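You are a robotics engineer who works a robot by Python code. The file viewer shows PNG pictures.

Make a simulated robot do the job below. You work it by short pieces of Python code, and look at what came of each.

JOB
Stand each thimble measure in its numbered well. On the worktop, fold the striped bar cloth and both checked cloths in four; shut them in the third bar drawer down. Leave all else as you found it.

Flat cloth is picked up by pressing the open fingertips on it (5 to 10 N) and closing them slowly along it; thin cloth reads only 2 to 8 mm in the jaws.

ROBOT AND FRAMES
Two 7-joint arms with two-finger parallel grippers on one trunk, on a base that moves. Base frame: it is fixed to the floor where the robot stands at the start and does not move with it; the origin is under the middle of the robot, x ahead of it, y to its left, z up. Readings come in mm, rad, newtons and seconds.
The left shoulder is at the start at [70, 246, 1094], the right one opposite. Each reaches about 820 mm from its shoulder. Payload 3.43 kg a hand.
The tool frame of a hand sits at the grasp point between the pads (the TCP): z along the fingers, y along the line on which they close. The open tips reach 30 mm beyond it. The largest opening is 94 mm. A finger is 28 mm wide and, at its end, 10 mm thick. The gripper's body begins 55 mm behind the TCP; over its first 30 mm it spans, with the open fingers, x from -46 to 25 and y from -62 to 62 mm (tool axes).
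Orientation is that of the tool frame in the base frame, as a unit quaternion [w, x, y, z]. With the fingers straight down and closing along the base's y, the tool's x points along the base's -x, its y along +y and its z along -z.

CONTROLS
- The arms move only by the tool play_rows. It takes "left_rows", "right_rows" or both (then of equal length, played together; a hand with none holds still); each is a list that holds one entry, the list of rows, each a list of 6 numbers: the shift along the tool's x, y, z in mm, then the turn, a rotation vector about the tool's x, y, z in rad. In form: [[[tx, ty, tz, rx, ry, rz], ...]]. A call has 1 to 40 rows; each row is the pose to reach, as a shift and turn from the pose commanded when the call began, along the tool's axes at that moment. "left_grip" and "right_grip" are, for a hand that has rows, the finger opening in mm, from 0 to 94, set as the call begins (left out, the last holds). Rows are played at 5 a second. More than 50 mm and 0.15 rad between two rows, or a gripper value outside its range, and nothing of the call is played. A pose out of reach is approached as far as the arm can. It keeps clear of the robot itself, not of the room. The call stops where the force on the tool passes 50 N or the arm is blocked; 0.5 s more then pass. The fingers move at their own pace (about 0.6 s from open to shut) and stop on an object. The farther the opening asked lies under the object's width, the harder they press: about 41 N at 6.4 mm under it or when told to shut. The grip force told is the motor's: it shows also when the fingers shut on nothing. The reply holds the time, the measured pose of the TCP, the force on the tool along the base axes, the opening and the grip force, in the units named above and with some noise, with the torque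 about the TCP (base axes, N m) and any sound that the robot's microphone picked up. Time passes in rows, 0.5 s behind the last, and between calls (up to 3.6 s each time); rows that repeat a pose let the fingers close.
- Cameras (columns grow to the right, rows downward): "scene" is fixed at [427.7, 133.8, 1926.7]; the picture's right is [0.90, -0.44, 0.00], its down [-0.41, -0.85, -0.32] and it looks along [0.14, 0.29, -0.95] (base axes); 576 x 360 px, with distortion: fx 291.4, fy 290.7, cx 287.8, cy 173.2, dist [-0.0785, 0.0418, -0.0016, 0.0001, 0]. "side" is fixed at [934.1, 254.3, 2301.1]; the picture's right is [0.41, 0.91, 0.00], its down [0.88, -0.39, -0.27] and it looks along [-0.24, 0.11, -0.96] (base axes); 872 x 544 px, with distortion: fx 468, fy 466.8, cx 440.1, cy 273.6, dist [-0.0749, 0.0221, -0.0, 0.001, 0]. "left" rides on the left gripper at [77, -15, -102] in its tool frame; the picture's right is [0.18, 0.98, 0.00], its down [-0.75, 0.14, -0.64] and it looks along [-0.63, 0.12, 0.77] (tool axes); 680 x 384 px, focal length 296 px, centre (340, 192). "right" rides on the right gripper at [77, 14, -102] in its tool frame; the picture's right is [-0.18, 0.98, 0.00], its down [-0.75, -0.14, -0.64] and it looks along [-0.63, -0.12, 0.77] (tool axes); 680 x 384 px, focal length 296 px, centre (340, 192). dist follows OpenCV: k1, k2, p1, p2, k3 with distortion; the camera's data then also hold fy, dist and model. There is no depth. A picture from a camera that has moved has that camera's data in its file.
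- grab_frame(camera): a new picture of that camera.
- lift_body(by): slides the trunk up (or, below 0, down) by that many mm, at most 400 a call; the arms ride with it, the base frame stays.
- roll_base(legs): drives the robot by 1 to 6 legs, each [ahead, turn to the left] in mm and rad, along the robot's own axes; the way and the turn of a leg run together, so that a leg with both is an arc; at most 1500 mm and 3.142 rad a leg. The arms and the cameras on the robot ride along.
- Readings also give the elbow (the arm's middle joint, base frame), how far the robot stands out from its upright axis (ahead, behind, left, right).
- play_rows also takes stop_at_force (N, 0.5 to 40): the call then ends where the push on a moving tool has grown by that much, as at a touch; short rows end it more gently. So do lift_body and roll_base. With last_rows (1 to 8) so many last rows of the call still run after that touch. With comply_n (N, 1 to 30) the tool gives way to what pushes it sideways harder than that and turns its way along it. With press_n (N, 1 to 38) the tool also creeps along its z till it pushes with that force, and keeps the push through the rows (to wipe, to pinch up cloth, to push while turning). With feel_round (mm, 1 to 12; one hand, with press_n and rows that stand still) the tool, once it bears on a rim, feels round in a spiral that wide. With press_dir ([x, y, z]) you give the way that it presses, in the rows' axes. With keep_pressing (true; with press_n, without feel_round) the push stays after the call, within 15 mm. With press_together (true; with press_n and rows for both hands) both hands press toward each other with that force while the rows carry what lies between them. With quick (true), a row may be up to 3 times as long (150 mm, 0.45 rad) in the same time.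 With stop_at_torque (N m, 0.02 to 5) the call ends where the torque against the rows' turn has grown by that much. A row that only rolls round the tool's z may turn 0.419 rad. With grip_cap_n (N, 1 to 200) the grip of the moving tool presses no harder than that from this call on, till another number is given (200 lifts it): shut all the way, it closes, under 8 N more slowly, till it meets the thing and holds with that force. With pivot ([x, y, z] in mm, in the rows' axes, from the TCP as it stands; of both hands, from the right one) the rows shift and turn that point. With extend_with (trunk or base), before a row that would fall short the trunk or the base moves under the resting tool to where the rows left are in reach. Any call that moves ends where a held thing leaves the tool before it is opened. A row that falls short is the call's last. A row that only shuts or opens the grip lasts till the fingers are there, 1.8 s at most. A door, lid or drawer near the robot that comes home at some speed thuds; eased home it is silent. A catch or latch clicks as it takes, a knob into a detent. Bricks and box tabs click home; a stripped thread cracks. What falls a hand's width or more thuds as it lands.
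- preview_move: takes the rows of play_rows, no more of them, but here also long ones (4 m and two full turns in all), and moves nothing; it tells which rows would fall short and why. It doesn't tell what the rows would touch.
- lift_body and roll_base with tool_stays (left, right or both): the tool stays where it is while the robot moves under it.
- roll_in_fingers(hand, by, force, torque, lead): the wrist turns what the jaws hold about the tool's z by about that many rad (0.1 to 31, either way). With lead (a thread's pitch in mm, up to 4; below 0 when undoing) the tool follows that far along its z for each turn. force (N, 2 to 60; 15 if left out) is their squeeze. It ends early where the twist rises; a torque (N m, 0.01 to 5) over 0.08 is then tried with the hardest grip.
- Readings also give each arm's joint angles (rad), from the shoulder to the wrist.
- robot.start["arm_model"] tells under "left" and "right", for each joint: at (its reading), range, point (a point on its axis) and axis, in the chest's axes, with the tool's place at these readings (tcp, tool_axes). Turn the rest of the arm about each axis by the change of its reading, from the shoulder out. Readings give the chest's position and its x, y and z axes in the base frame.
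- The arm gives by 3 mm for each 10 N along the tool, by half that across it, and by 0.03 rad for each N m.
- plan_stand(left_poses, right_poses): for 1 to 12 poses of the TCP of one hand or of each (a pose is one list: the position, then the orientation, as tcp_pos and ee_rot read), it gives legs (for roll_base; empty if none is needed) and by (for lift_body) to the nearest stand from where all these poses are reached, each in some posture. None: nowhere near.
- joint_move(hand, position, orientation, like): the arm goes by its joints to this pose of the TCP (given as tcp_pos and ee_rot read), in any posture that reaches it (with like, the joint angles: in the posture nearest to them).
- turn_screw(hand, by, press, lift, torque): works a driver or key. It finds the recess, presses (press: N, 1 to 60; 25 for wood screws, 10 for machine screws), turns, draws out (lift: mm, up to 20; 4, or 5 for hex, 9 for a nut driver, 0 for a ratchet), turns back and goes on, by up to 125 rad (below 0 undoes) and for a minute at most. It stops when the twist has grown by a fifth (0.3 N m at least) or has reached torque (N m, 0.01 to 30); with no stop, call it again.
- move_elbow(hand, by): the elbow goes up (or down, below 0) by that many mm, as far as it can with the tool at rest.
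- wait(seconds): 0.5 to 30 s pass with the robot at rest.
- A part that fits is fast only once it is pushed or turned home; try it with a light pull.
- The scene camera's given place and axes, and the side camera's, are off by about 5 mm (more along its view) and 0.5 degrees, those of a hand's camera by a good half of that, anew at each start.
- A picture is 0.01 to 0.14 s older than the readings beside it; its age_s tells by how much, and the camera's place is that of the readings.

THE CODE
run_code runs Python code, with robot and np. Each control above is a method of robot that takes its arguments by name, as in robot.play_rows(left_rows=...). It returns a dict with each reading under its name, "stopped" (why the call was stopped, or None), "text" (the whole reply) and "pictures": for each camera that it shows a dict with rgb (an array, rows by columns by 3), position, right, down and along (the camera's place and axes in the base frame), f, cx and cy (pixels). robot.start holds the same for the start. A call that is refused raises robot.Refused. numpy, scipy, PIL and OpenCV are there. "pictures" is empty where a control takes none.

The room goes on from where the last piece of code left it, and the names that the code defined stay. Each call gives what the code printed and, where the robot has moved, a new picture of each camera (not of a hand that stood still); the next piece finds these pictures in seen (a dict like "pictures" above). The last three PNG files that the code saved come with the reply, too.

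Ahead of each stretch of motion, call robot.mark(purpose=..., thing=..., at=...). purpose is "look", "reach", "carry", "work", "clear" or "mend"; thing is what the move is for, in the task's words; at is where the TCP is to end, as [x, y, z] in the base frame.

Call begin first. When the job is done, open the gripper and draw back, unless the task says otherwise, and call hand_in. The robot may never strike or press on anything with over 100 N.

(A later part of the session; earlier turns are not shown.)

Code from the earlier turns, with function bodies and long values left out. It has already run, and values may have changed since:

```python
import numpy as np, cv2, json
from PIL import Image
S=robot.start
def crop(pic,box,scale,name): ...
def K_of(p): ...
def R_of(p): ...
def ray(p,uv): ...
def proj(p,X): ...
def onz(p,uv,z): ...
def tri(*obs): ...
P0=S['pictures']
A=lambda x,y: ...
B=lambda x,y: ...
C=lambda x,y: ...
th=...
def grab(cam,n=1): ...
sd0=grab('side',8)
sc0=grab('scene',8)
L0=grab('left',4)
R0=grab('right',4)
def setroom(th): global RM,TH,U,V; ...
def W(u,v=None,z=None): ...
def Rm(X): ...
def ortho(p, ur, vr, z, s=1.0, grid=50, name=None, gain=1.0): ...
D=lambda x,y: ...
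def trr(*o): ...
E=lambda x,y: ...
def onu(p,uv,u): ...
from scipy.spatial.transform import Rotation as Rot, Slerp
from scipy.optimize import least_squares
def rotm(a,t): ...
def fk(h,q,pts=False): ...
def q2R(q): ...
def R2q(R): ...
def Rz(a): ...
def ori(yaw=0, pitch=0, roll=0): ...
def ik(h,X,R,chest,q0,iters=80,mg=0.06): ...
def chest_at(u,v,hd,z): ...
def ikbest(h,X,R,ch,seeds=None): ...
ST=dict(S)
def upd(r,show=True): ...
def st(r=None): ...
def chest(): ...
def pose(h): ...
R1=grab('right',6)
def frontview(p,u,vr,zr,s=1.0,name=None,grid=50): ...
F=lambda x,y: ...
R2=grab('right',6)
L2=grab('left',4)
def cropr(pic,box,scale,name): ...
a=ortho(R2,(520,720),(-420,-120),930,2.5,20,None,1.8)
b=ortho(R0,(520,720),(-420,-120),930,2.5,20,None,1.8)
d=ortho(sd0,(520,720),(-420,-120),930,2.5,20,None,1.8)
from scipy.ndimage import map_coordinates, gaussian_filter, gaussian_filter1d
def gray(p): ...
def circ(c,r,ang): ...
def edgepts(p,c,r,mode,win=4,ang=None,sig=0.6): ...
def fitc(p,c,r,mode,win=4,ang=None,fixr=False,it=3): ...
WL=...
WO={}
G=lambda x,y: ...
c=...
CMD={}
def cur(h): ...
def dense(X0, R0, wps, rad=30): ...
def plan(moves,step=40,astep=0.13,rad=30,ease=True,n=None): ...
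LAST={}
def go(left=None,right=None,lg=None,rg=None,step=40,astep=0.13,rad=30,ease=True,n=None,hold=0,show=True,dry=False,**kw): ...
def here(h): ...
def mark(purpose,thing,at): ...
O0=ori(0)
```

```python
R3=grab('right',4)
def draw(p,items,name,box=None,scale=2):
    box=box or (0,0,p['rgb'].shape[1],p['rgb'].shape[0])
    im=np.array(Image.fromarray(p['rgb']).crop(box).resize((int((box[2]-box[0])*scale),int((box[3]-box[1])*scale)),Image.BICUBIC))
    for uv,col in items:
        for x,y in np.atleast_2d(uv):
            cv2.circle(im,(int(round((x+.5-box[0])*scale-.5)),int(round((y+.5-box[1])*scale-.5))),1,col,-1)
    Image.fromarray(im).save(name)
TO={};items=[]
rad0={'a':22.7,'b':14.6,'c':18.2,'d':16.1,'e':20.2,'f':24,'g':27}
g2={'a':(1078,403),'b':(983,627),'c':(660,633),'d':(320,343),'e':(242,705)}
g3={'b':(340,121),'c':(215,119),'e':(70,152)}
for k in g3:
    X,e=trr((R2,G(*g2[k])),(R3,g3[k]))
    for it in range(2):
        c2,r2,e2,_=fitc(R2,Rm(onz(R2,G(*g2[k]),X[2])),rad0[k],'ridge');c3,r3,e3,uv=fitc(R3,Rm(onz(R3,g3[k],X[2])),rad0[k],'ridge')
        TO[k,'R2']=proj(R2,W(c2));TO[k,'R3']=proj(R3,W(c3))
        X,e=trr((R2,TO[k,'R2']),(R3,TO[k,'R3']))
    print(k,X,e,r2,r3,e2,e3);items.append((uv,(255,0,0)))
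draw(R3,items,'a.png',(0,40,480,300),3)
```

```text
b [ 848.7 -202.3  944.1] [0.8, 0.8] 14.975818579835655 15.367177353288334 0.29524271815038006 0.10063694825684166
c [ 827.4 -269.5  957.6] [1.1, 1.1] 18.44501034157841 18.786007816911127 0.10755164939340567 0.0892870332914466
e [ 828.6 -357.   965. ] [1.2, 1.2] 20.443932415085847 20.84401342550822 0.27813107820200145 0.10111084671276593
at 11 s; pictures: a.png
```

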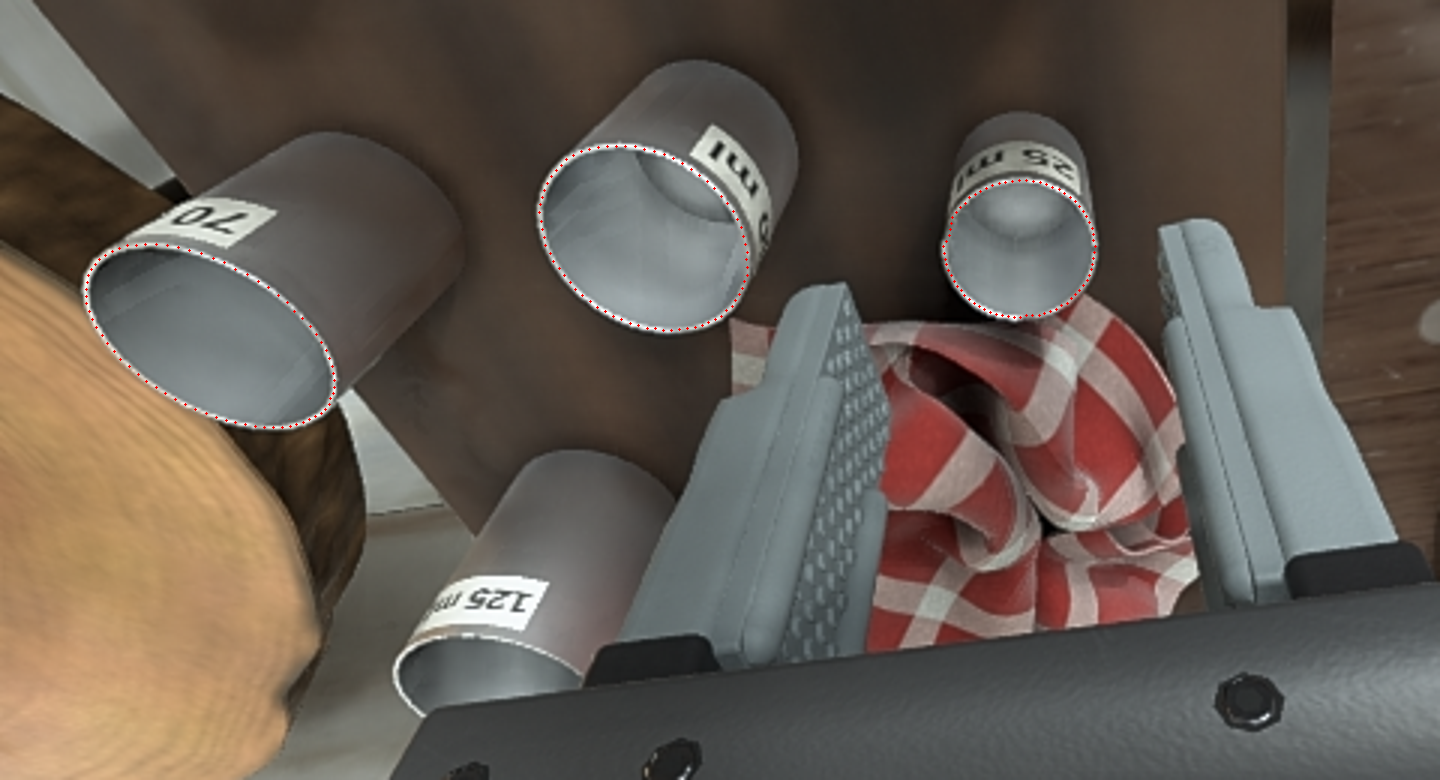

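```python
def tile(specs,name,scale=10,half=16,cols=3):
    T=[]
    for p,(x,y) in specs:
        x=int(x);y=int(y)
        im=np.array(Image.fromarray(p['rgb']).crop((x-half,y-half,x+half,y+half)).resize((2*half*scale,)*2,Image.BICUBIC))
        for k in range(-half,half):
            c=int((k+half+.5)*scale)
            if (x+k)%5==0: cv2.line(im,(c,0),(c,8),(255,255,0),1);cv2.putText(im,str(x+k),(c-12,20),0,0.35,(255,255,0),1)
            if (y+k)%5==0: cv2.line(im,(0,c),(8,c),(255,255,0),1);cv2.putText(im,str(y+k),(10,c+4),0,0.35,(255,255,0),1)
        T.append(im)
    while len(T)%cols:T.append(T[0]*0)
    Image.fromarray(np.vstack([np.hstack(T[i:i+cols]) for i in range(0,len(T),cols)])).save(name)
tile([(R1,(238,148)),(R1,(438,112)),(R3,(278,140)),(R3,(392,120)),(L2,(236,108)),(L2,(440,145))],'a.png',12,16,2)
```

```text
at 11 s; pictures: a.png
```

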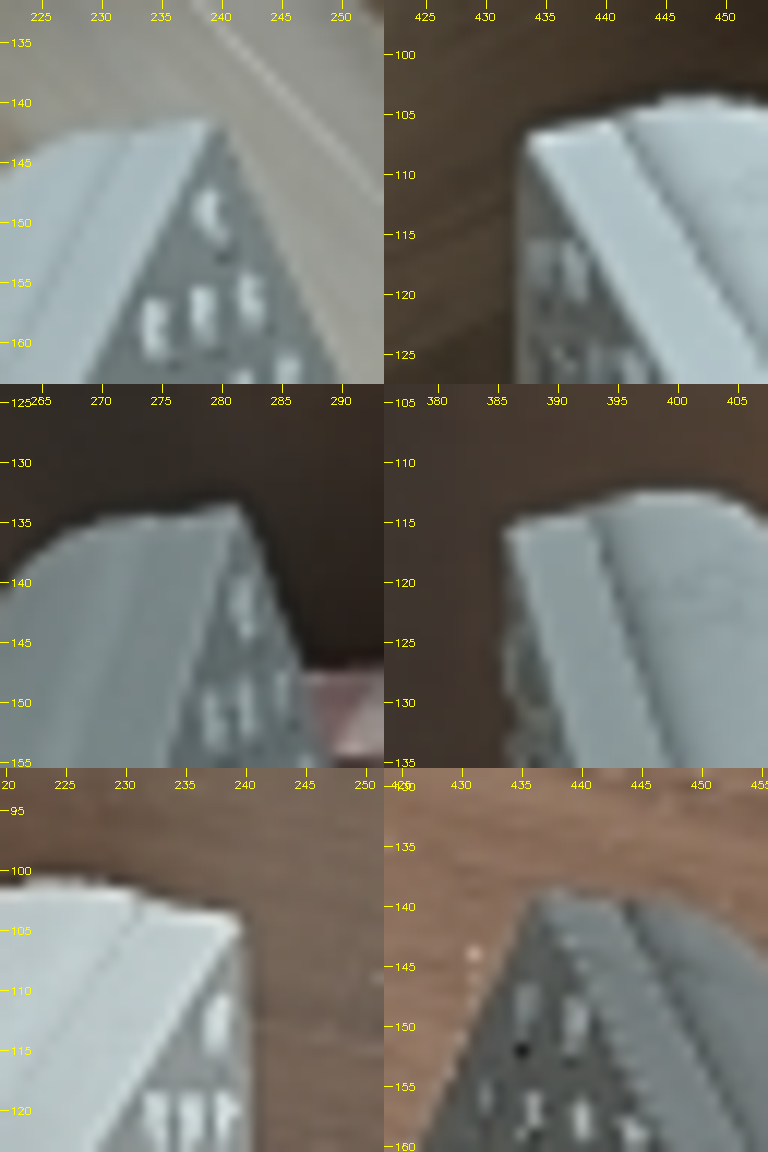

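```python
CAMT={}
for h in ('left','right'):
    Rt=q2R(S[h+'_ee_rot']);p=P0[h]
    CAMT[h]={'position':Rt.T@(p['position']-np.array(S[h+'_tcp_pos'])),'right':Rt.T@p['right'],'down':Rt.T@p['down'],'along':Rt.T@p['along'],'f':p['f'],'cx':p['cx'],'cy':p['cy']}
    print(h,CAMT[h]['position'])
def corr(p,x):
    R=R_of(p);q=dict(p);q['position']=np.array(p['position'],float)+R.T@x[3:6]
    Rn=Rot.from_rotvec(np.radians(x[:3])).as_matrix()@R;q['right'],q['down'],q['along']=Rn;return q
PICS={'R0':('right',R0),'R1':('right',R1),'R2':('right',R2),'R3':('right',R3),'L0':('left',L0),'L2':('left',L2),'sd':('side',sd0),'sc':('scene',sc0)}
CO=[] # (circle, picture, edge pixels)
CIRC={('w',k):[w[0],w[1],931,w[2]] for k,w in WL.items()}
for (k,nm),uv0 in WO.items():
    p=PICS[nm][1];c,r,e,uv=fitc(p,Rm(onz(p,uv0,931)),WL[k][2],'up');CO.append((('w',k),nm,uv[::2]))
z0={'a':972,'b':945,'c':958,'d':956,'e':965,'f':975,'g':985}
for k in z0:
    CIRC['t',k]=list(Rm(onz(sd0,A(*th[k][0]),z0[k]))+[4,-2,0])+[rad0[k]]
    for nm,g in (('R2',G(*g2[k]) if k in g2 else None),('R3',g3.get(k))):
        if g is None:continue
        p=PICS[nm][1];c,r,e,uv=fitc(p,Rm(onz(p,g,z0[k])),rad0[k],'ridge');CO.append((('t',k),nm,uv[::2]))
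PO=[] # point observations (name, picture, pixel, sigma)
for k in z0:
    PO+= [(('t',k),'sd',A(*th[k][0]),0.5),(('t',k),'sc',B(*th[k][1]),0.7)]
PTS={'h1':[516.9,13.1,795.3],'h2':[516.7,13.3,650.9],'h3':[517.1,13.4,507],'tc':[518.3,-132.1,907.9]}
for n,a,b in [('h1',(293,152),(1275,196)),('h2',(381,62),(945,95)),('h3',(438,5),(730,30))]:PO+=[(n,'L0',E(*a),0.8),(n,'R1',F(*b),0.8)]
PO+=[('tc','L0',(120.5,74.5),1),('tc','R1',F(947,635),1),('tc','R0',(467,56),1)]
for n,a,b,c in [('c1',(561,107),(340,358),None),('c2',(420+629/3-.5,20+431/3-.5),(557,187),None),('c3',(420+462/3-.5,20+609/3-.5),(753,340),None),('c4',(420+253/3-.5,20+428/3-.5),(531,530),(637.5,31.5))]:
    if n=='c1':a=(420+425/3-.5,20+261/3-.5)
    PO+=[(n,'sd',a,0.7),(n,'sc',C(*b),0.7)];PTS[n]=list(Rm(onz(sd0,a,905)))
    if c:PO.append((n,'L2',c,1))
PO.append(('c4','L0',(656,214.5),1))
FO=[('right',94.1,(239.5,141.3),(433,106.5)),('right',49.9,(281.5,133.3),(385.5,115.3)),('left',94.1,(239.8,103.7),(436,138.5))]
def solveBA():
    global CAL,SOL
    cams=['right','left','side','scene'];ck=list(CIRC);pk=list(PTS);hp=[n for n in PICS if PICS[n][0] in('left','right')]
    x0=np.r_[np.zeros(24),14,30,np.zeros(3*len(hp)),np.ravel([CIRC[k] for k in ck]),np.ravel([PTS[k] for k in pk])]
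    def un(x):
        cal={c:x[6*i:6*i+6] for i,c in enumerate(cams)};o=26;off={n:x[o+3*i:o+3*i+3] for i,n in enumerate(hp)};o+=3*len(hp)
        ci={k:x[o+4*i:o+4*i+4] for i,k in enumerate(ck)};o+=4*len(ck);pt={k:x[o+3*i:o+3*i+3] for i,k in enumerate(pk)};return cal,x[24:26],off,ci,pt
    def f(x):
        cal,ft,off,ci,pt=un(x);res=[];pp={}
        for n,(c,p) in PICS.items():
            pp[n]=corr(p,cal[c])
            if n in off:pp[n]['position']=pp[n]['position']+off[n];res.append(off[n]/0.6)
        for c in cams:res.append(cal[c]/(np.array([.3,.3,.3,2.5,2.5,4]) if c in('left','right') else np.array([.5,.5,.5,5,5,10])))
        res.append((ft-[14,30])/1.0)
        for h,w,a,b in FO:
            q=corr(CAMT[h],cal[h]);res.append((proj(q,[[ft[0],-w/2,ft[1]],[ft[0],w/2,ft[1]]])-[a,b]).ravel()/0.5)
        for k,n,uv in CO:
            c=ci[k];X=onz(pp[n],uv,c[2])@RM;d=np.hypot(X[:,0]-c[0],X[:,1]-c[1])-c[3];d=d/np.sqrt(1+(d/0.8)**2)
            res.append(d/(0.7 if n[0] in 'RL' else 2.0))
        for k,n,uv,s in PO:
            X=ci[k][:3] if k in ci else pt[k];res.append((proj(pp[n],W(X))-uv)/s)
        zs=np.array([ci[k][2] for k in ck if k[0]=='w']);res.append((zs-zs.mean())/0.2)
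        zs=np.array([pt[k][2] for k in ('c1','c2','c3','c4','tc')])-[2,2,2,2,0];res.append((zs-zs.mean())/1.5)
        return np.concatenate(res)
    s=least_squares(f,x0,x_scale='jac',max_nfev=15);CAL,ft,off,ci,pt=un(s.x);SOL={**ci,**pt}
    print('cost',s.cost,len(s.fun),'tip',ft)
    for c in cams:print(c,CAL[c])
    print({n:o.round(1) for n,o in off.items()})
    for k,v in SOL.items():print(k,v.round(1))
solveBA()
```

```text
left [  78.03  -14.35 -101.74]
right [  77.63   14.74 -101.6 ]
cost 6159.134420887519 1538 tip [20.07 25.74]
right [  2.57  -5.62  -2.6  -16.35  -9.98  -9.22]
left [ 2.08 -0.95  6.71  2.73 -9.14 -5.01]
side [  0.56   2.47   2.67 -14.1   -1.84 193.49]
scene [  1.06  -1.18   0.52  18.4   10.39 119.68]
{'R0': array([0.9, 0.9, 2.8]), 'R1': array([-0.6,  2.1,  2.4]), 'R2': array([0.9, 1.8, 0.5]), 'R3': array([-1. , -1. , -0.3]), 'L0': array([-22.4,   1.6,   5.8]), 'L2': array([ 22.2,  -5.2, -10. ])}
('w', 25) [ 580.3 -173.9  983.1   14.8]
('w', 35) [ 580.1 -212.6  983.2   17.2]
('w', 50) [ 581.4 -269.4  983.2   17. ]
('w', 70) [ 582.  -320.5  983.2   18.2]
('w', 100) [ 646.9 -178.   983.2   22.4]
('w', 125) [ 646.4 -243.2  983.2   22.7]
('w', 175) [ 651.1 -311.4  983.2   26.7]
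('t', 'a') [ 738.4 -177.5 1020.9   21.5]
('t', 'b') [ 806.5 -187.1 1006.4   13.7]
('t', 'c') [ 796.  -244.5 1010.4   12. ]
('t', 'd') [ 727.1 -295.8  990.3   15. ]
('t', 'e') [ 797.6 -322.6 1005.7   18.5]
('t', 'f') [ 8.80e+02 -3.10e+02  1.02e+03 -1.54e+08]
('t', 'g') [ 9.94e+02 -1.70e+02  1.04e+03 -1.23e+08]
h1 [501.8  23.9 875.7]
h2 [502.4  19.6 761.9]
h3 [503.2  15.8 656.2]
tc [ 512.8 -113.1  978. ]
c1 [ 553.3  644.5 1036.1]
c2 [ 782.7  653.4 1034.9]
c3 [ 798.   431.  1033.8]
c4 [ 574.3  384.6 1088.3]
at 11 s; pictures: none, as the robot has not moved
```

```python
print(Rm(onz(L0,(656,214.5),907)),Rm(onz(L2,(637.5,31.5),907)),{k:np.round(v) for k,v in PTS.items()})
PO[-1]=('c3','L0',(656,214.5),1)
for k in 'fg':
    PTS['t'+k]=CIRC.pop(('t',k))[:3]
PO=[(('t'+o[0][1]) if o[0] in(('t','f'),('t','g')) else o[0],)+tuple(o[1:]) for o in PO]
solveBA()
```

```text
[876.  601.7 907. ] [566.8 598.  907. ] {'h1': array([517.,  13., 795.]), 'h2': array([517.,  13., 651.]), 'h3': array([517.,  13., 507.]), 'tc': array([ 518., -132.,  908.]), 'c1': array([554., 903., 905.]), 'c2': array([860., 902., 905.]), 'c3': array([868., 603., 905.]), 'c4': array([564., 600., 905.])}
cost 91.71314507957743 1538 tip [13.98 29.4 ]
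right [ 0.22 -0.08 -0.29  0.56 -2.58  1.21]
left [ 0.06 -0.11  0.09  1.25 -0.97  2.9 ]
side [ 0.12 -0.14  0.12 -1.83  1.32 -0.22]
scene [-0.12 -0.18  0.18  1.79 -1.19  4.12]
{'R0': array([-0.1,  0.4, -0.1]), 'R1': array([ 0.1, -0.1, -0.1]), 'R2': array([ 0.1, -0.4,  0.5]), 'R3': array([-0.2,  0.2, -0.3]), 'L0': array([ 0. , -0.2, -0. ]), 'L2': array([ 0.1,  0. , -0. ])}
('w', 25) [ 589.4 -180.6  929.8   16.5]
('w', 35) [ 589.6 -233.7  929.8   18. ]
('w', 50) [ 589.8 -290.8  929.8   20. ]
('w', 70) [ 589.9 -352.9  929.8   22. ]
('w', 100) [ 663.5 -188.5  929.8   24.5]
('w', 125) [ 663.7 -262.6  929.8   26. ]
('w', 175) [ 663.9 -343.7  929.8   29. ]
('t', 'a') [ 765.7 -187.3  970.3   23. ]
('t', 'b') [ 846.7 -201.3  945.3   15. ]
('t', 'c') [ 826.7 -268.3  956.4   18.5]
('t', 'd') [ 746.4 -321.8  950.9   16.3]
('t', 'e') [ 828.2 -356.1  962.7   20.6]
h1 [519.3  14.5 794.6]
h2 [519.5  14.7 650.7]
h3 [520.1  14.8 507.7]
tc [ 520.5 -130.6  906. ]
c1 [558.7 898.4 908. ]
c2 [862.4 900.4 907.8]
c3 [872.1 599.5 907.9]
c4 [567.5 596.6 907.9]
tf [ 927.5 -348.8  974.6]
tg [1075.7 -189.3  985. ]
at 11 s; pictures: none, as the robot has not moved
```

```python
grab_raw=grab
def grab(cam,n=3):
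    p=grab_raw(cam,n);q=corr(p,CAL[cam]);q['raw']=p;return q
cR3=corr(R3,CAL['right']);cR2=corr(R2,CAL['right']);cL0=corr(L0,CAL['left'])
an=np.linspace(0,2*np.pi,48)
it=[]
for k in 'bce':
    c=SOL['t',k]
    for z,col in ((900,(255,0,0)),(906,(0,255,0))):it.append((proj(cR3,circ((c[0],c[1],z),c[3]+.4,an)),col))
draw(cR3,it,'a.png',(20,40,400,200),4)
it=[]
for k in WL:
    c=SOL['w',k]
    for z,col in ((908,(255,0,0)),(914,(0,255,0))):it.append((proj(cL0,circ((c[0],c[1],z),c[3],an)),col))
q=dict(cL0);q['rgb']=np.clip(cL0['rgb']*2.5,0,255).astype(np.uint8)
draw(q,it,'b.png',(0,90,170,230),8)
```

```text
at 11 s; pictures: a.png, b.png
```

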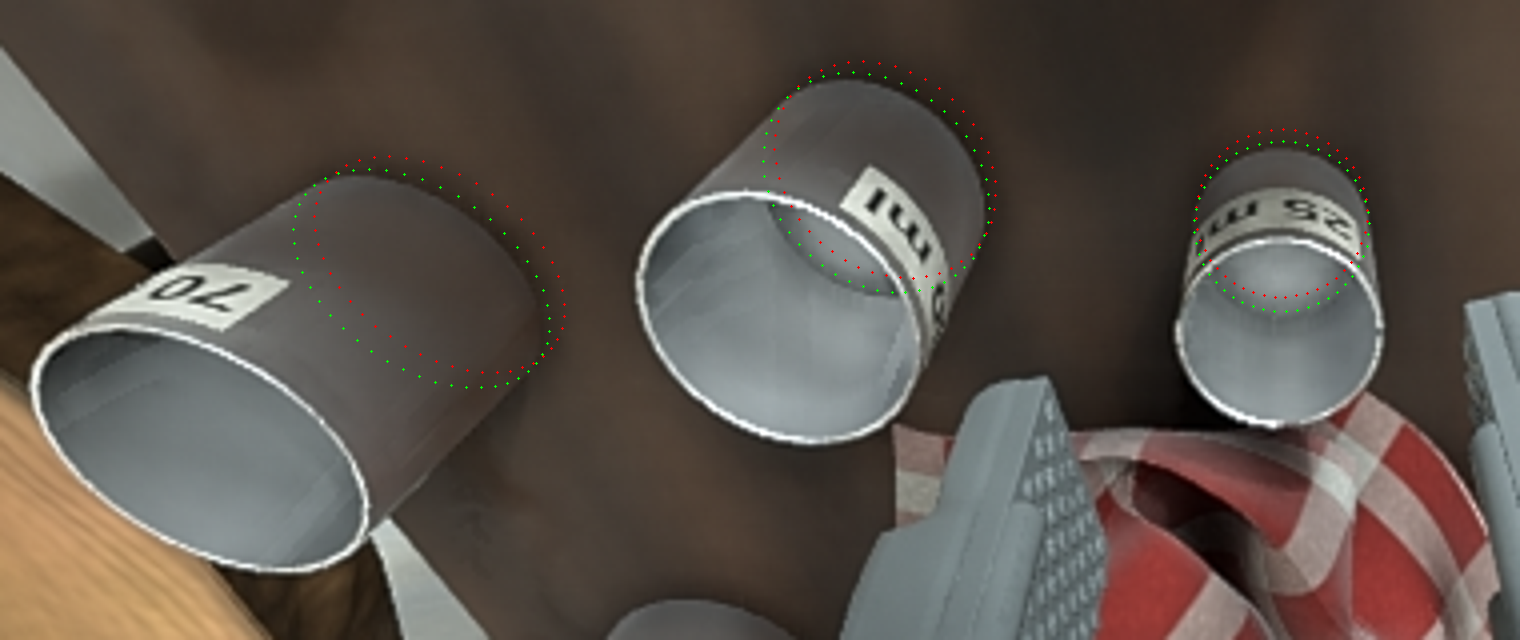

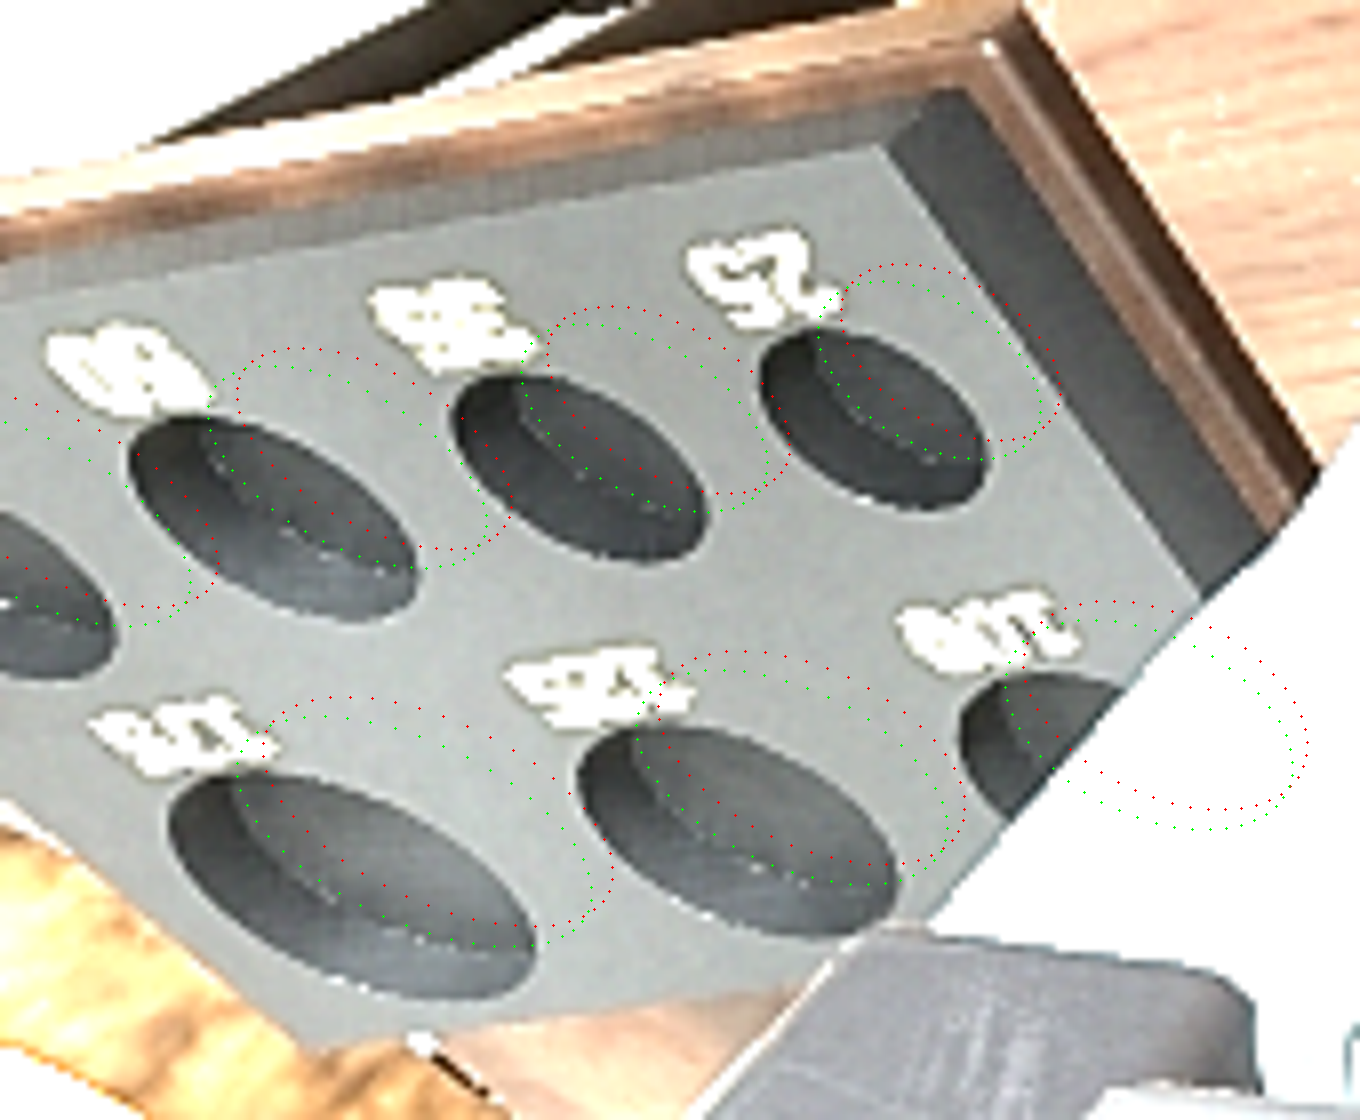

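```python
ZT=906.5
def grip(h,w,cap=None,n=1,show=True,**kw):
    a={h+'_rows':[[[0,0,0,0,0,0]]*n],h+'_grip':w}
    if cap is not None:a['grip_cap_n']=cap
    r=robot.play_rows(**a,**kw);upd(r,False);LAST.update(r.get('pictures',{}))
    if show:print('grip',h,'t=%.1f'%r['clock'],r['stopped'],Rm(r[h+'_tcp_pos']),r[h+'_width'],r[h+'_gripper_force'],Rm(r[h+'_force']))
    return r
c=SOL['t','b'];zg=958
mark('reach','25 ml thimble measure',(c[0],c[1],zg))
go(right=[((c[0],c[1],zg),O0)],step=22,rg=44)
grip('right',0,cap=20)
w=SOL['w',25]
if ST['right_width']>25:
    mark('carry','25 ml thimble measure',(w[0],w[1],zg+8))
    go(right=[((c[0],c[1],1045),),((w[0],w[1],1045),),((w[0],w[1],zg+29),)],rad=40)
    Rh=grab('right')
```

```text
t=12.0 stop=None | right [ 847.1 -200.9  957.4] err 0.8 w=43.8 gf=0 F=[-0.2  0.2  0.3] ["right joints allow a turn about the tool's z of: [2.618, -4.712]"]
grip right t=13.1 None [ 847.3 -200.8  957.1] 30.1 20.2 [-0.   0.4  0.8]
t=15.9 stop=None | right [ 589.7 -180.2  986.9] err 0.5 w=30.1 gf=20 F=[-0.  -0.9 -0.8] ["right joints allow a turn about the tool's z of: [1.92, -5.585]"]
at 16 s; pictures: scene, right, side
```

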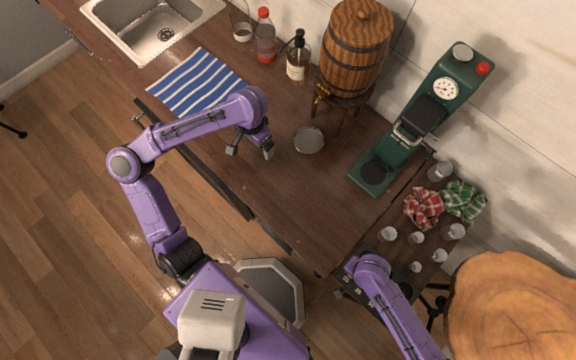

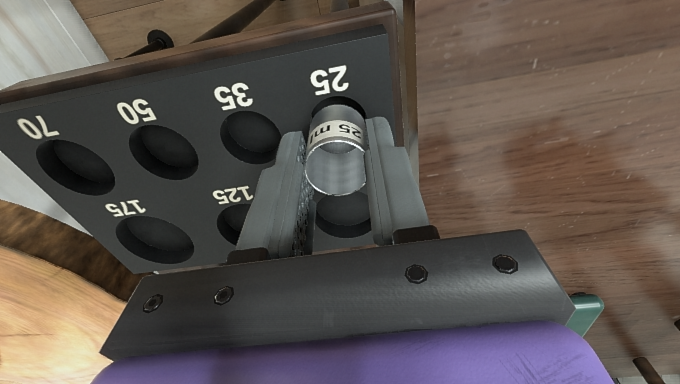

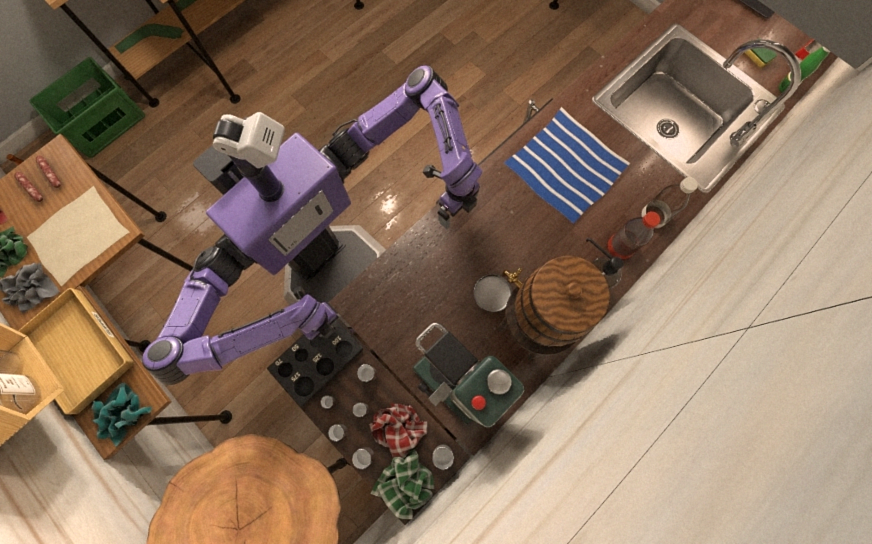

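```python
def check(k,n,zg,p,others=(),name='a.png',box=None):
    c=SOL['t',k];w=SOL['w',n];X=pose('right')[0]@RM;dz=X[2]-zg
    ct,rt,e,uv=fitc(p,(w[0],w[1],c[2]+dz),c[3],'ridge',win=3)
    it=[(uv,(255,0,0)),(proj(p,circ((ct[0],ct[1],ZT+dz),c[3]+.4,an)),(0,255,0)),(proj(p,circ(w[:3],w[3],an)),(0,255,255))]
    print('tcp',X,'rim',ct,'r %.2f e %.2f'%(rt,e),'well',w)
    for m in others:
        o=SOL['w',m];cw,rw,e,uv=fitc(p,o[:3],o[3],'up',win=3);print(' well',m,'off',(cw-o[:3])[:2],'dr %.2f e %.2f'%(rw-o[3],e))
    cw,rw,e,uv=fitc(p,w[:3],w[3],'up',win=2.5,ang=np.radians(np.linspace(135,225,24)),fixr=True);print(' own well off',(cw-w[:3])[:2],e)
    q=dict(p);q['rgb']=(255*(p['rgb']/255.)**0.6).astype(np.uint8)
    u0=proj(p,W(w[:3]));box=box or (int(u0[0])-80,max(0,int(u0[1])-55),int(u0[0])+80,int(u0[1])+105)
    draw(q,it,name,box,5);return ct
check('b',25,957.4,Rh,(35,50,70,175));
```

```text
tcp [ 589.7 -180.2  986.9] rim [ 589.57 -180.5   974.83] r 15.11 e 0.11 well [ 589.43 -180.62  929.79   16.54]
 well 35 off [0.07 0.29] dr 0.08 e 0.10
 well 50 off [0.15 0.34] dr 0.09 e 0.09
 well 70 off [0.14 0.39] dr 0.12 e 0.10
 well 175 off [0.16 0.32] dr 0.02 e 0.10
 own well off [0.06 0.18] 0.09908105265979295
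at 16 s; pictures: a.png
```

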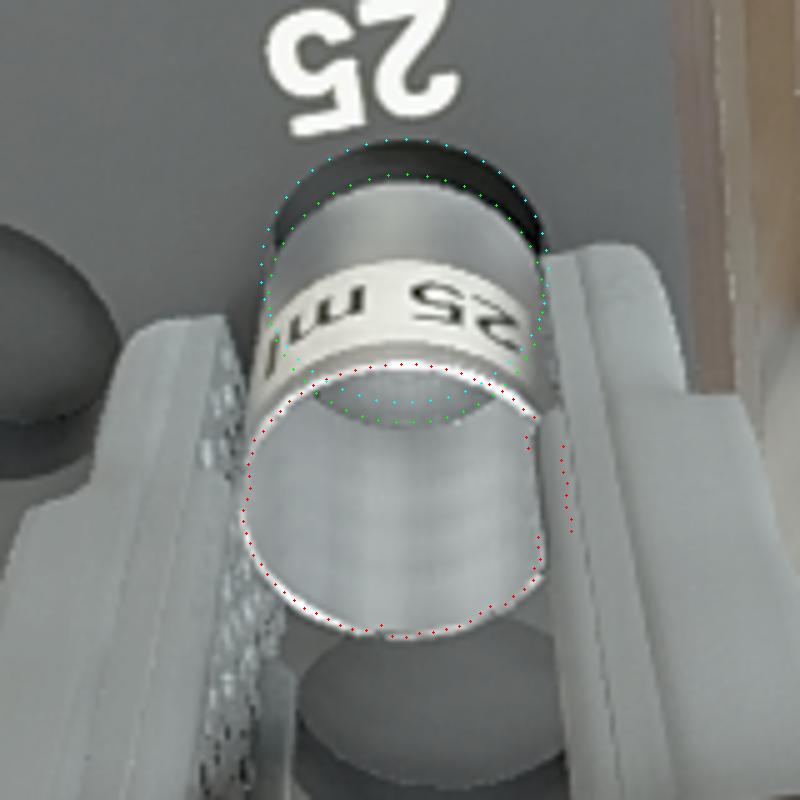

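```python
go(right=[((w[0],w[1],zg+5.5),)],step=4,ease=False,stop_at_force=4);
```

```text
t=17.5 stop=None | right [ 590.1 -180.7  964.9] err 1.5 w=30.1 gf=20 F=[ 0.2 -0.5  3.2] ["right joints allow a turn about the tool's z of: [2.094, -5.585]"]
at 18 s; pictures: scene, right, side
```

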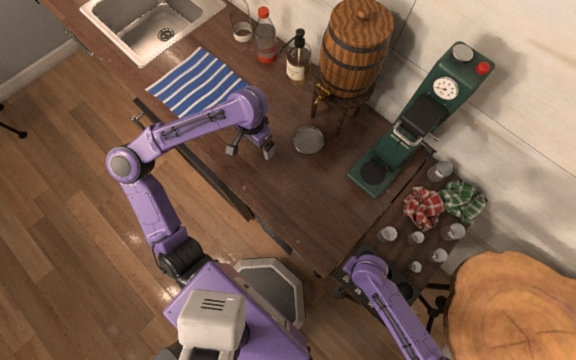

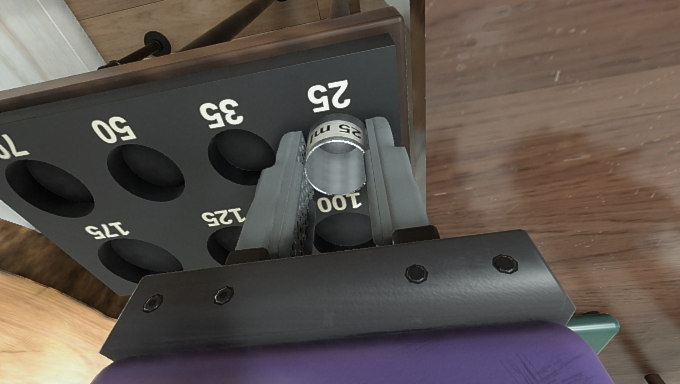

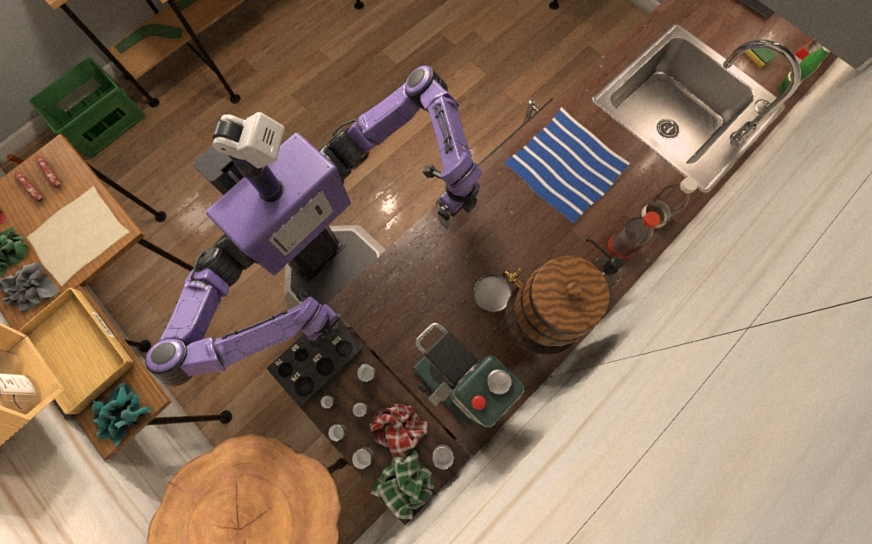

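```python
NUM={'b':25,'d':35,'c':50,'e':70,'a':100,'f':125,'g':175}
def release_to(k0,k1,zc=1030,R=None):
    X=here('right');c=SOL['t',k1]
    mark('clear','%d ml thimble measure'%NUM[k0],(X[0],X[1],X[2]))
    grip('right',min(94,ST['right_width']+9),show=False)
    mark('reach','%d ml thimble measure'%NUM[k1],(c[0],c[1],c[2]+50))
    go(right=[((X[0],X[1],zc),),((c[0]-15,c[1],zc),R),((c[0],c[1],c[2]+50),)],rad=30)
    return grab('right')
def refine(k,p,name='a.png'):
    c=SOL['t',k].copy()
    ct,rt,e,uv=fitc(p,c[:3],c[3],'ridge',win=5)
    print(k,'was',c,'now',ct,'r %.2f e %.2f'%(rt,e))
    it=[(uv,(255,0,0)),(proj(p,circ((ct[0],ct[1],ZT),rt+.4,an)),(0,255,0))]
    u0=proj(p,W(ct));draw(p,it,name,(int(u0[0])-90,max(0,int(u0[1])-100),int(u0[0])+90,int(u0[1])+60),5)
    return ct,rt
p=release_to('b','d')
ct,rt=refine('d',p)
print(trr((p,proj(p,W(ct))),(cR2,G(*g2['d']))))
```

```text
t=20.5 stop=None | right [ 746.6 -321.9 1001.1] err 0.3 w=39.0 gf=0 F=[ 0.1 -0.3  0.3] ["right joints allow a turn about the tool's z of: [2.967, -4.887]"]
d was [ 746.37 -321.84  950.87   16.33] now [ 745.99 -321.51  950.87] r 16.50 e 0.10
(array([ 746.8, -321.6,  949.5]), [0.1, 0.1])
at 21 s; pictures: scene, right, side, a.png
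```

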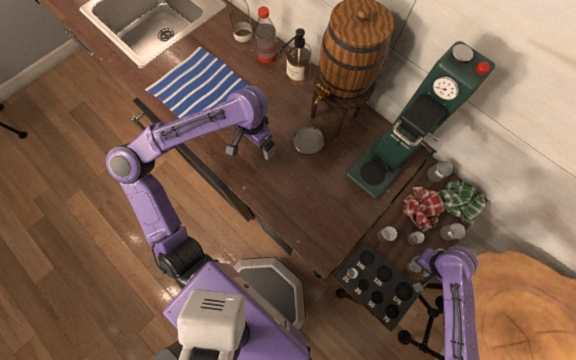

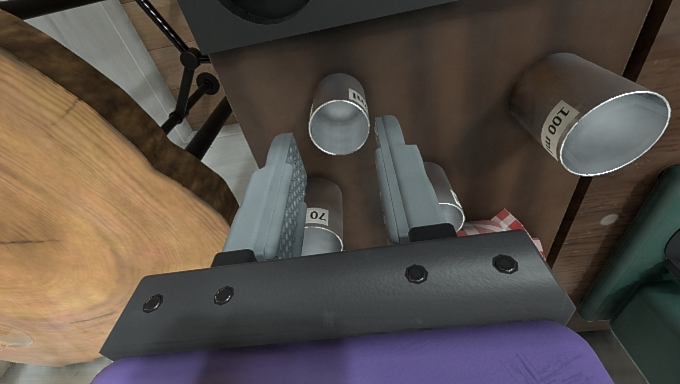

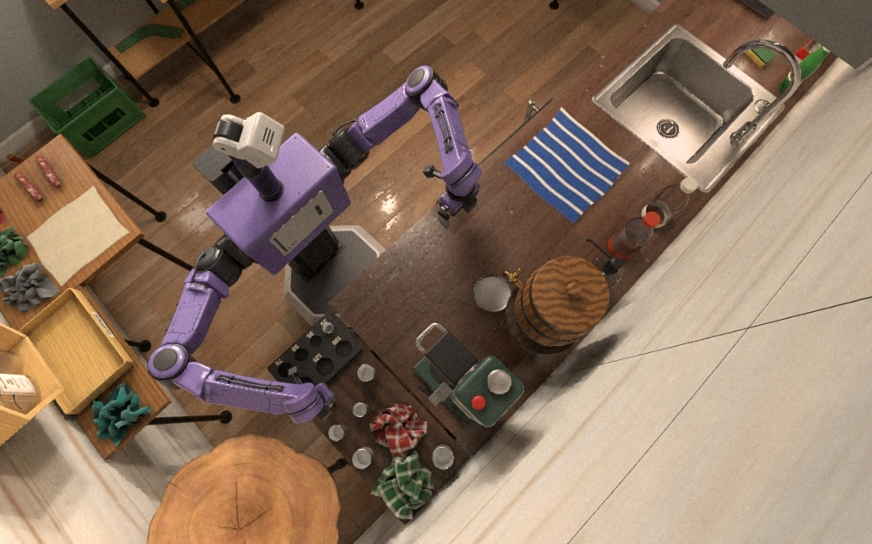

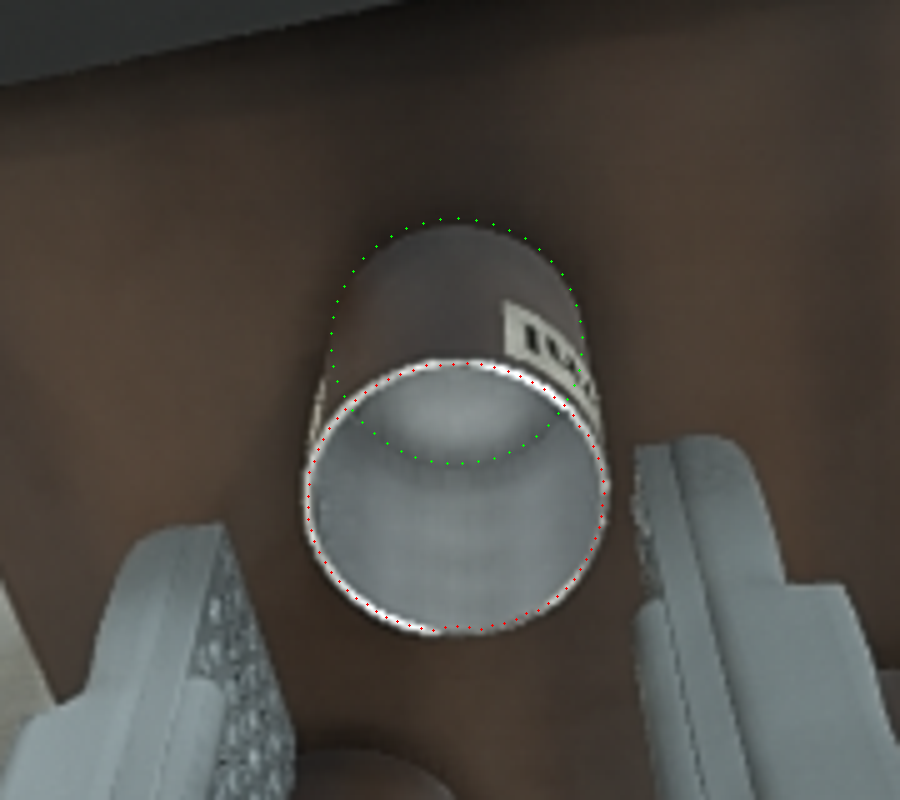

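```python
def pick_carry(k,depth=19,zc=None,R=None,Rp=None,via=None,dz=0):
    c=SOL['t',k];n=NUM[k];w=SOL['w',n];zg=c[2]-depth+30;R=O0 if R is None else R;Rp=R if Rp is None else Rp
    nm='%d ml thimble measure'%n
    mark('reach',nm,(c[0],c[1],zg))
    go(right=[((c[0],c[1],zg),R)],step=20,rg=min(94,2*c[3]+15))
    grip('right',0,cap=20);Xg=pose('right')[0]@RM
    assert abs(ST['right_width']-2*c[3])<2.5
    mark('carry',nm,(w[0],w[1],zg+8))
    zc=zc or zg+82
    go(right=[((c[0],c[1],zc),)]+(via or [])+[((w[0],w[1],zc),Rp),((w[0],w[1],zg+29),)],rad=25)
    return Xg[2]
def lower(k,zg,p):
    n=NUM[k];w=SOL['w',n];ct=check(k,n,zg,p);d=w[:2]+[0.05,0.2]-ct[:2];X=here('right')
    print('offset',d)
    if np.abs(d).max()>2.5:return False
    wp=[((X[0]+d[0],X[1]+d[1],X[2]-3),),((X[0]+d[0],X[1]+d[1],zg+6),)]
    r=go(right=wp,step=4,ease=False,stop_at_force=4,rad=1)
    return abs(pose('right')[0][2]-(zg+7.5))<2.0
SOL['t','d']=np.array([746.6,-321.6,949.8,16.55])
zg=pick_carry('d')
ok=lower('d',zg,grab('right'));print(ok)
if ok:
    p=release_to('d','c',1035);ct,rt=refine('c',p,'b.png')
```

```text
t=21.8 stop=None | right [ 747.1 -321.6  960.5] err 0.6 w=48.0 gf=0 F=[-0.2  0.2  0. ] ["right joints allow a turn about the tool's z of: [3.142, -4.887]"]
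grip right t=22.7 None [ 747.1 -321.5  960.2] 33.0 18.4 [-0.2  0.2  0.4]
t=25.1 stop=None | right [ 590.  -232.9  989.9] err 0.9 w=33.0 gf=18 F=[-0.1  0.1 -0.2] ["right joints allow a turn about the tool's z of: [1.745, -5.411]"]
tcp [ 589.99 -232.87  989.9 ] rim [ 589.7  -233.34  979.5 ] r 16.74 e 0.12 well [ 589.64 -233.73  929.76   18.03]
 own well off [-0.37  0.4 ] 0.10616472204292293
offset [-0.02 -0.19]
t=27.1 stop=stopped in row 6 (right hand): the force on the tool changed by as much as was asked; the commanded pose now lies on the row's line, as far along as the tool got | right [ 590.2 -233.3  968.1] err 2.1 w=33.0 gf=17 F=[0.7 0.2 0.7] ["right joints allow a turn about the tool's z of: [1.92, -5.411]", "stopped in row 6 (right hand): the force on the tool changed by as much as was asked; the commanded pose now lies on the row's line, as far along as the tool got"]
True
t=30.1 stop=None | right [ 826.  -269.7 1007.7] err 2.0 w=42.2 gf=0 F=[-0.   0.2 -0.4] ["right joints allow a turn about the tool's z of: [2.793, -4.712]"]
c was [ 826.72 -268.29  956.42   18.55] now [ 826.5  -268.43  956.42] r 18.59 e 0.10
at 30 s; pictures: scene, right, side, a.png, b.png
```

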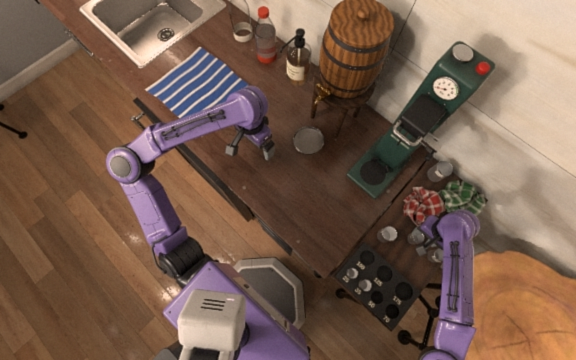

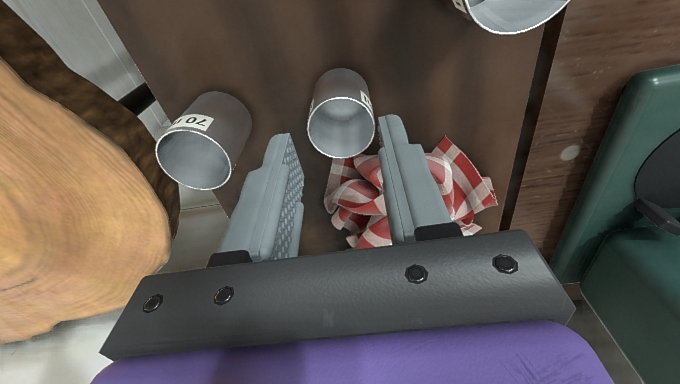

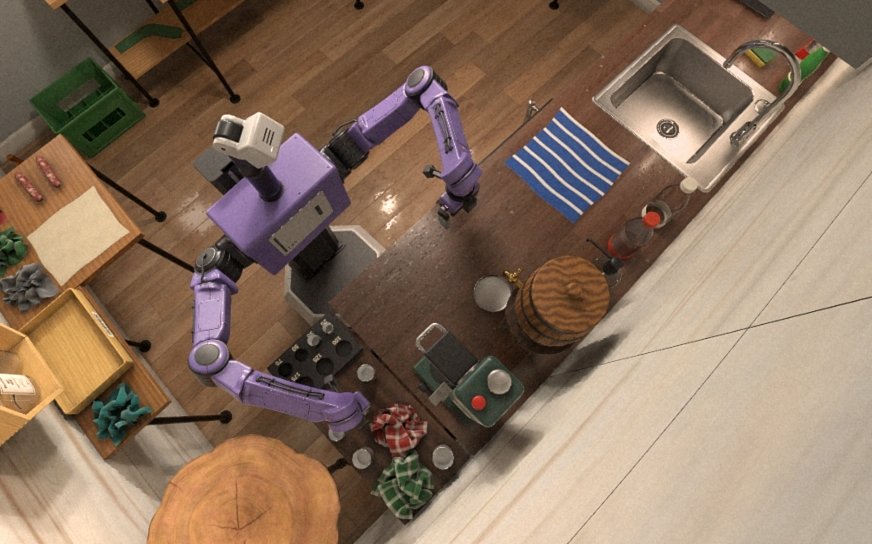

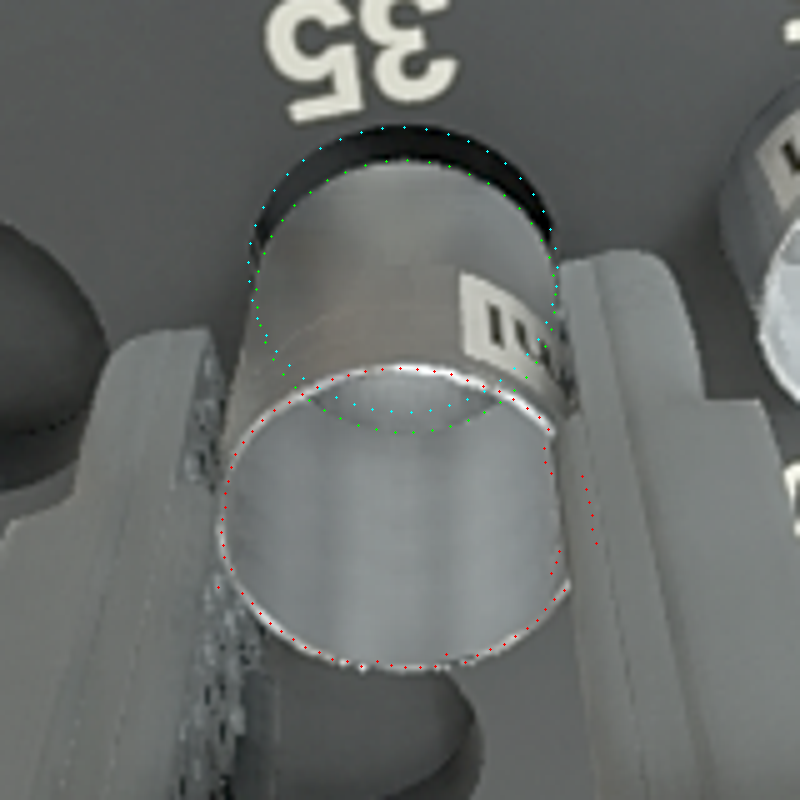

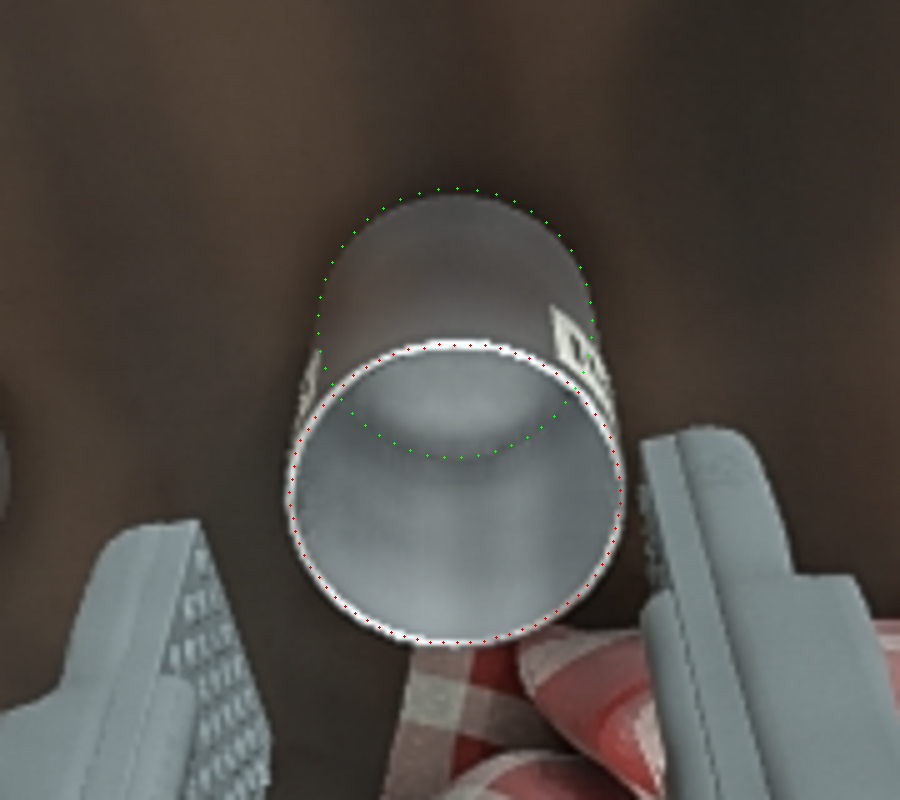

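```python
REDV=[cR3,p]
def go(left=None,right=None,lg=None,rg=None,step=40,astep=0.13,rad=30,ease=True,n=None,hold=0,show=True,dry=False,**kw):
    mv={h:w for h,w in (('left',left),('right',right)) if w is not None}
    start={h:cur(h) for h in mv}
    rows,ab=plan(mv,step,astep,rad,ease,n)
    args={h+'_rows':[r+[r[-1]]*hold] for h,r in rows.items()}
    if dry:
        r=robot.preview_move(**args);print(r['text'] if isinstance(r,dict) and 'text' in r else r);return r
    if lg is not None:args['left_grip']=lg
    if rg is not None:args['right_grip']=rg
    r=robot.play_rows(**args,**kw);upd(r,False);LAST.update(r.get('pictures',{}))
    for h in mv:
        Xm=np.array(r[h+'_tcp_pos'])
        if 'comply_n' in kw: CMD.pop(h,None)
        elif 'press_n' in kw:
            Xe,Re=ab[h][-1];CMD[h]=(Xe+Re[:,2]*((Xm-Xe)@Re[:,2]),Re)
        elif r['stopped']:
            pp=[start[h]]+ab[h];best=None
            for (a,Ra),(b,Rb) in zip(pp[:-1],pp[1:]):
                t=np.clip((Xm-a)@(b-a)/max(1e-9,(b-a)@(b-a)),0,1);x=a+t*(b-a);d=np.linalg.norm(x-Xm)
                if best is None or d<best[0]:best=(d,x,Slerp([0,1],Rot.from_matrix([Ra,Rb]))(t).as_matrix())
            CMD[h]=best[1:]
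        else: CMD[h]=ab[h][-1]
    if show:
        s='t=%.1f'%r['clock']
        for h in mv:
            s+=' | %s %s err %.1f w=%.1f gf=%.0f F=%s'%(h,Rm(r[h+'_tcp_pos']),np.linalg.norm(ab[h][-1][0]-r[h+'_tcp_pos']),r[h+'_width'],r[h+'_gripper_force'],Rm(r[h+'_force']))
        extra=[l[:160] for l in r['text'].split('\n') if not any(l.startswith(k) for k in ('clock','left_','right_','trunk travel','robot x','stands out','chest','right joints allow','left joints allow'))]
        print(s,extra or '')
    return r
CMD['right']=(pose('right')[0]-W(0.3,0.2,-0.3),O0)
zg=pick_carry('c')
ok=lower('c',zg,grab('right'));print(ok)
if ok:
    p=release_to('c','e',1040);ct,rt=refine('e',p,'b.png');REDV.append(p)
```

```text
t=31.4 | right [ 827.5 -268.6  967.2] err 0.9 w=52.2 gf=0 F=[-0.6  0.3  0.6] 
grip right t=32.4 None [ 827.2 -267.8  966.9] 36.5 18.1 [-0.4 -0.4  0.6]
t=35.0 | right [ 589.9 -290.7  995.8] err 0.6 w=36.5 gf=17 F=[ 0.2  0.3 -0.5] 
tcp [ 589.92 -290.75  995.8 ] rim [ 589.83 -291.15  985.32] r 18.56 e 0.11 well [ 589.75 -290.8   929.83   20.  ]
 own well off [-0.32  0.55] 0.08959162051680636
offset [-0.03  0.54]
t=37.1 | right [ 590.3 -290.3  974.5] err 1.7 w=36.5 gf=18 F=[-0.3 -0.2  0.5] ["stopped in row 6 (right hand): the force on the tool changed by as much as was asked; the commanded pose now lies on the row's line, as far along as the tool go"]
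True
t=40.1 | right [ 828.3 -356.1 1012.8] err 0.1 w=45.4 gf=0 F=[-0.1 -0.1 -0.6] 
e was [ 828.22 -356.09  962.69   20.62] now [ 827.88 -355.98  962.69] r 20.64 e 0.10
at 40 s; pictures: scene, right, side, a.png, b.png
```

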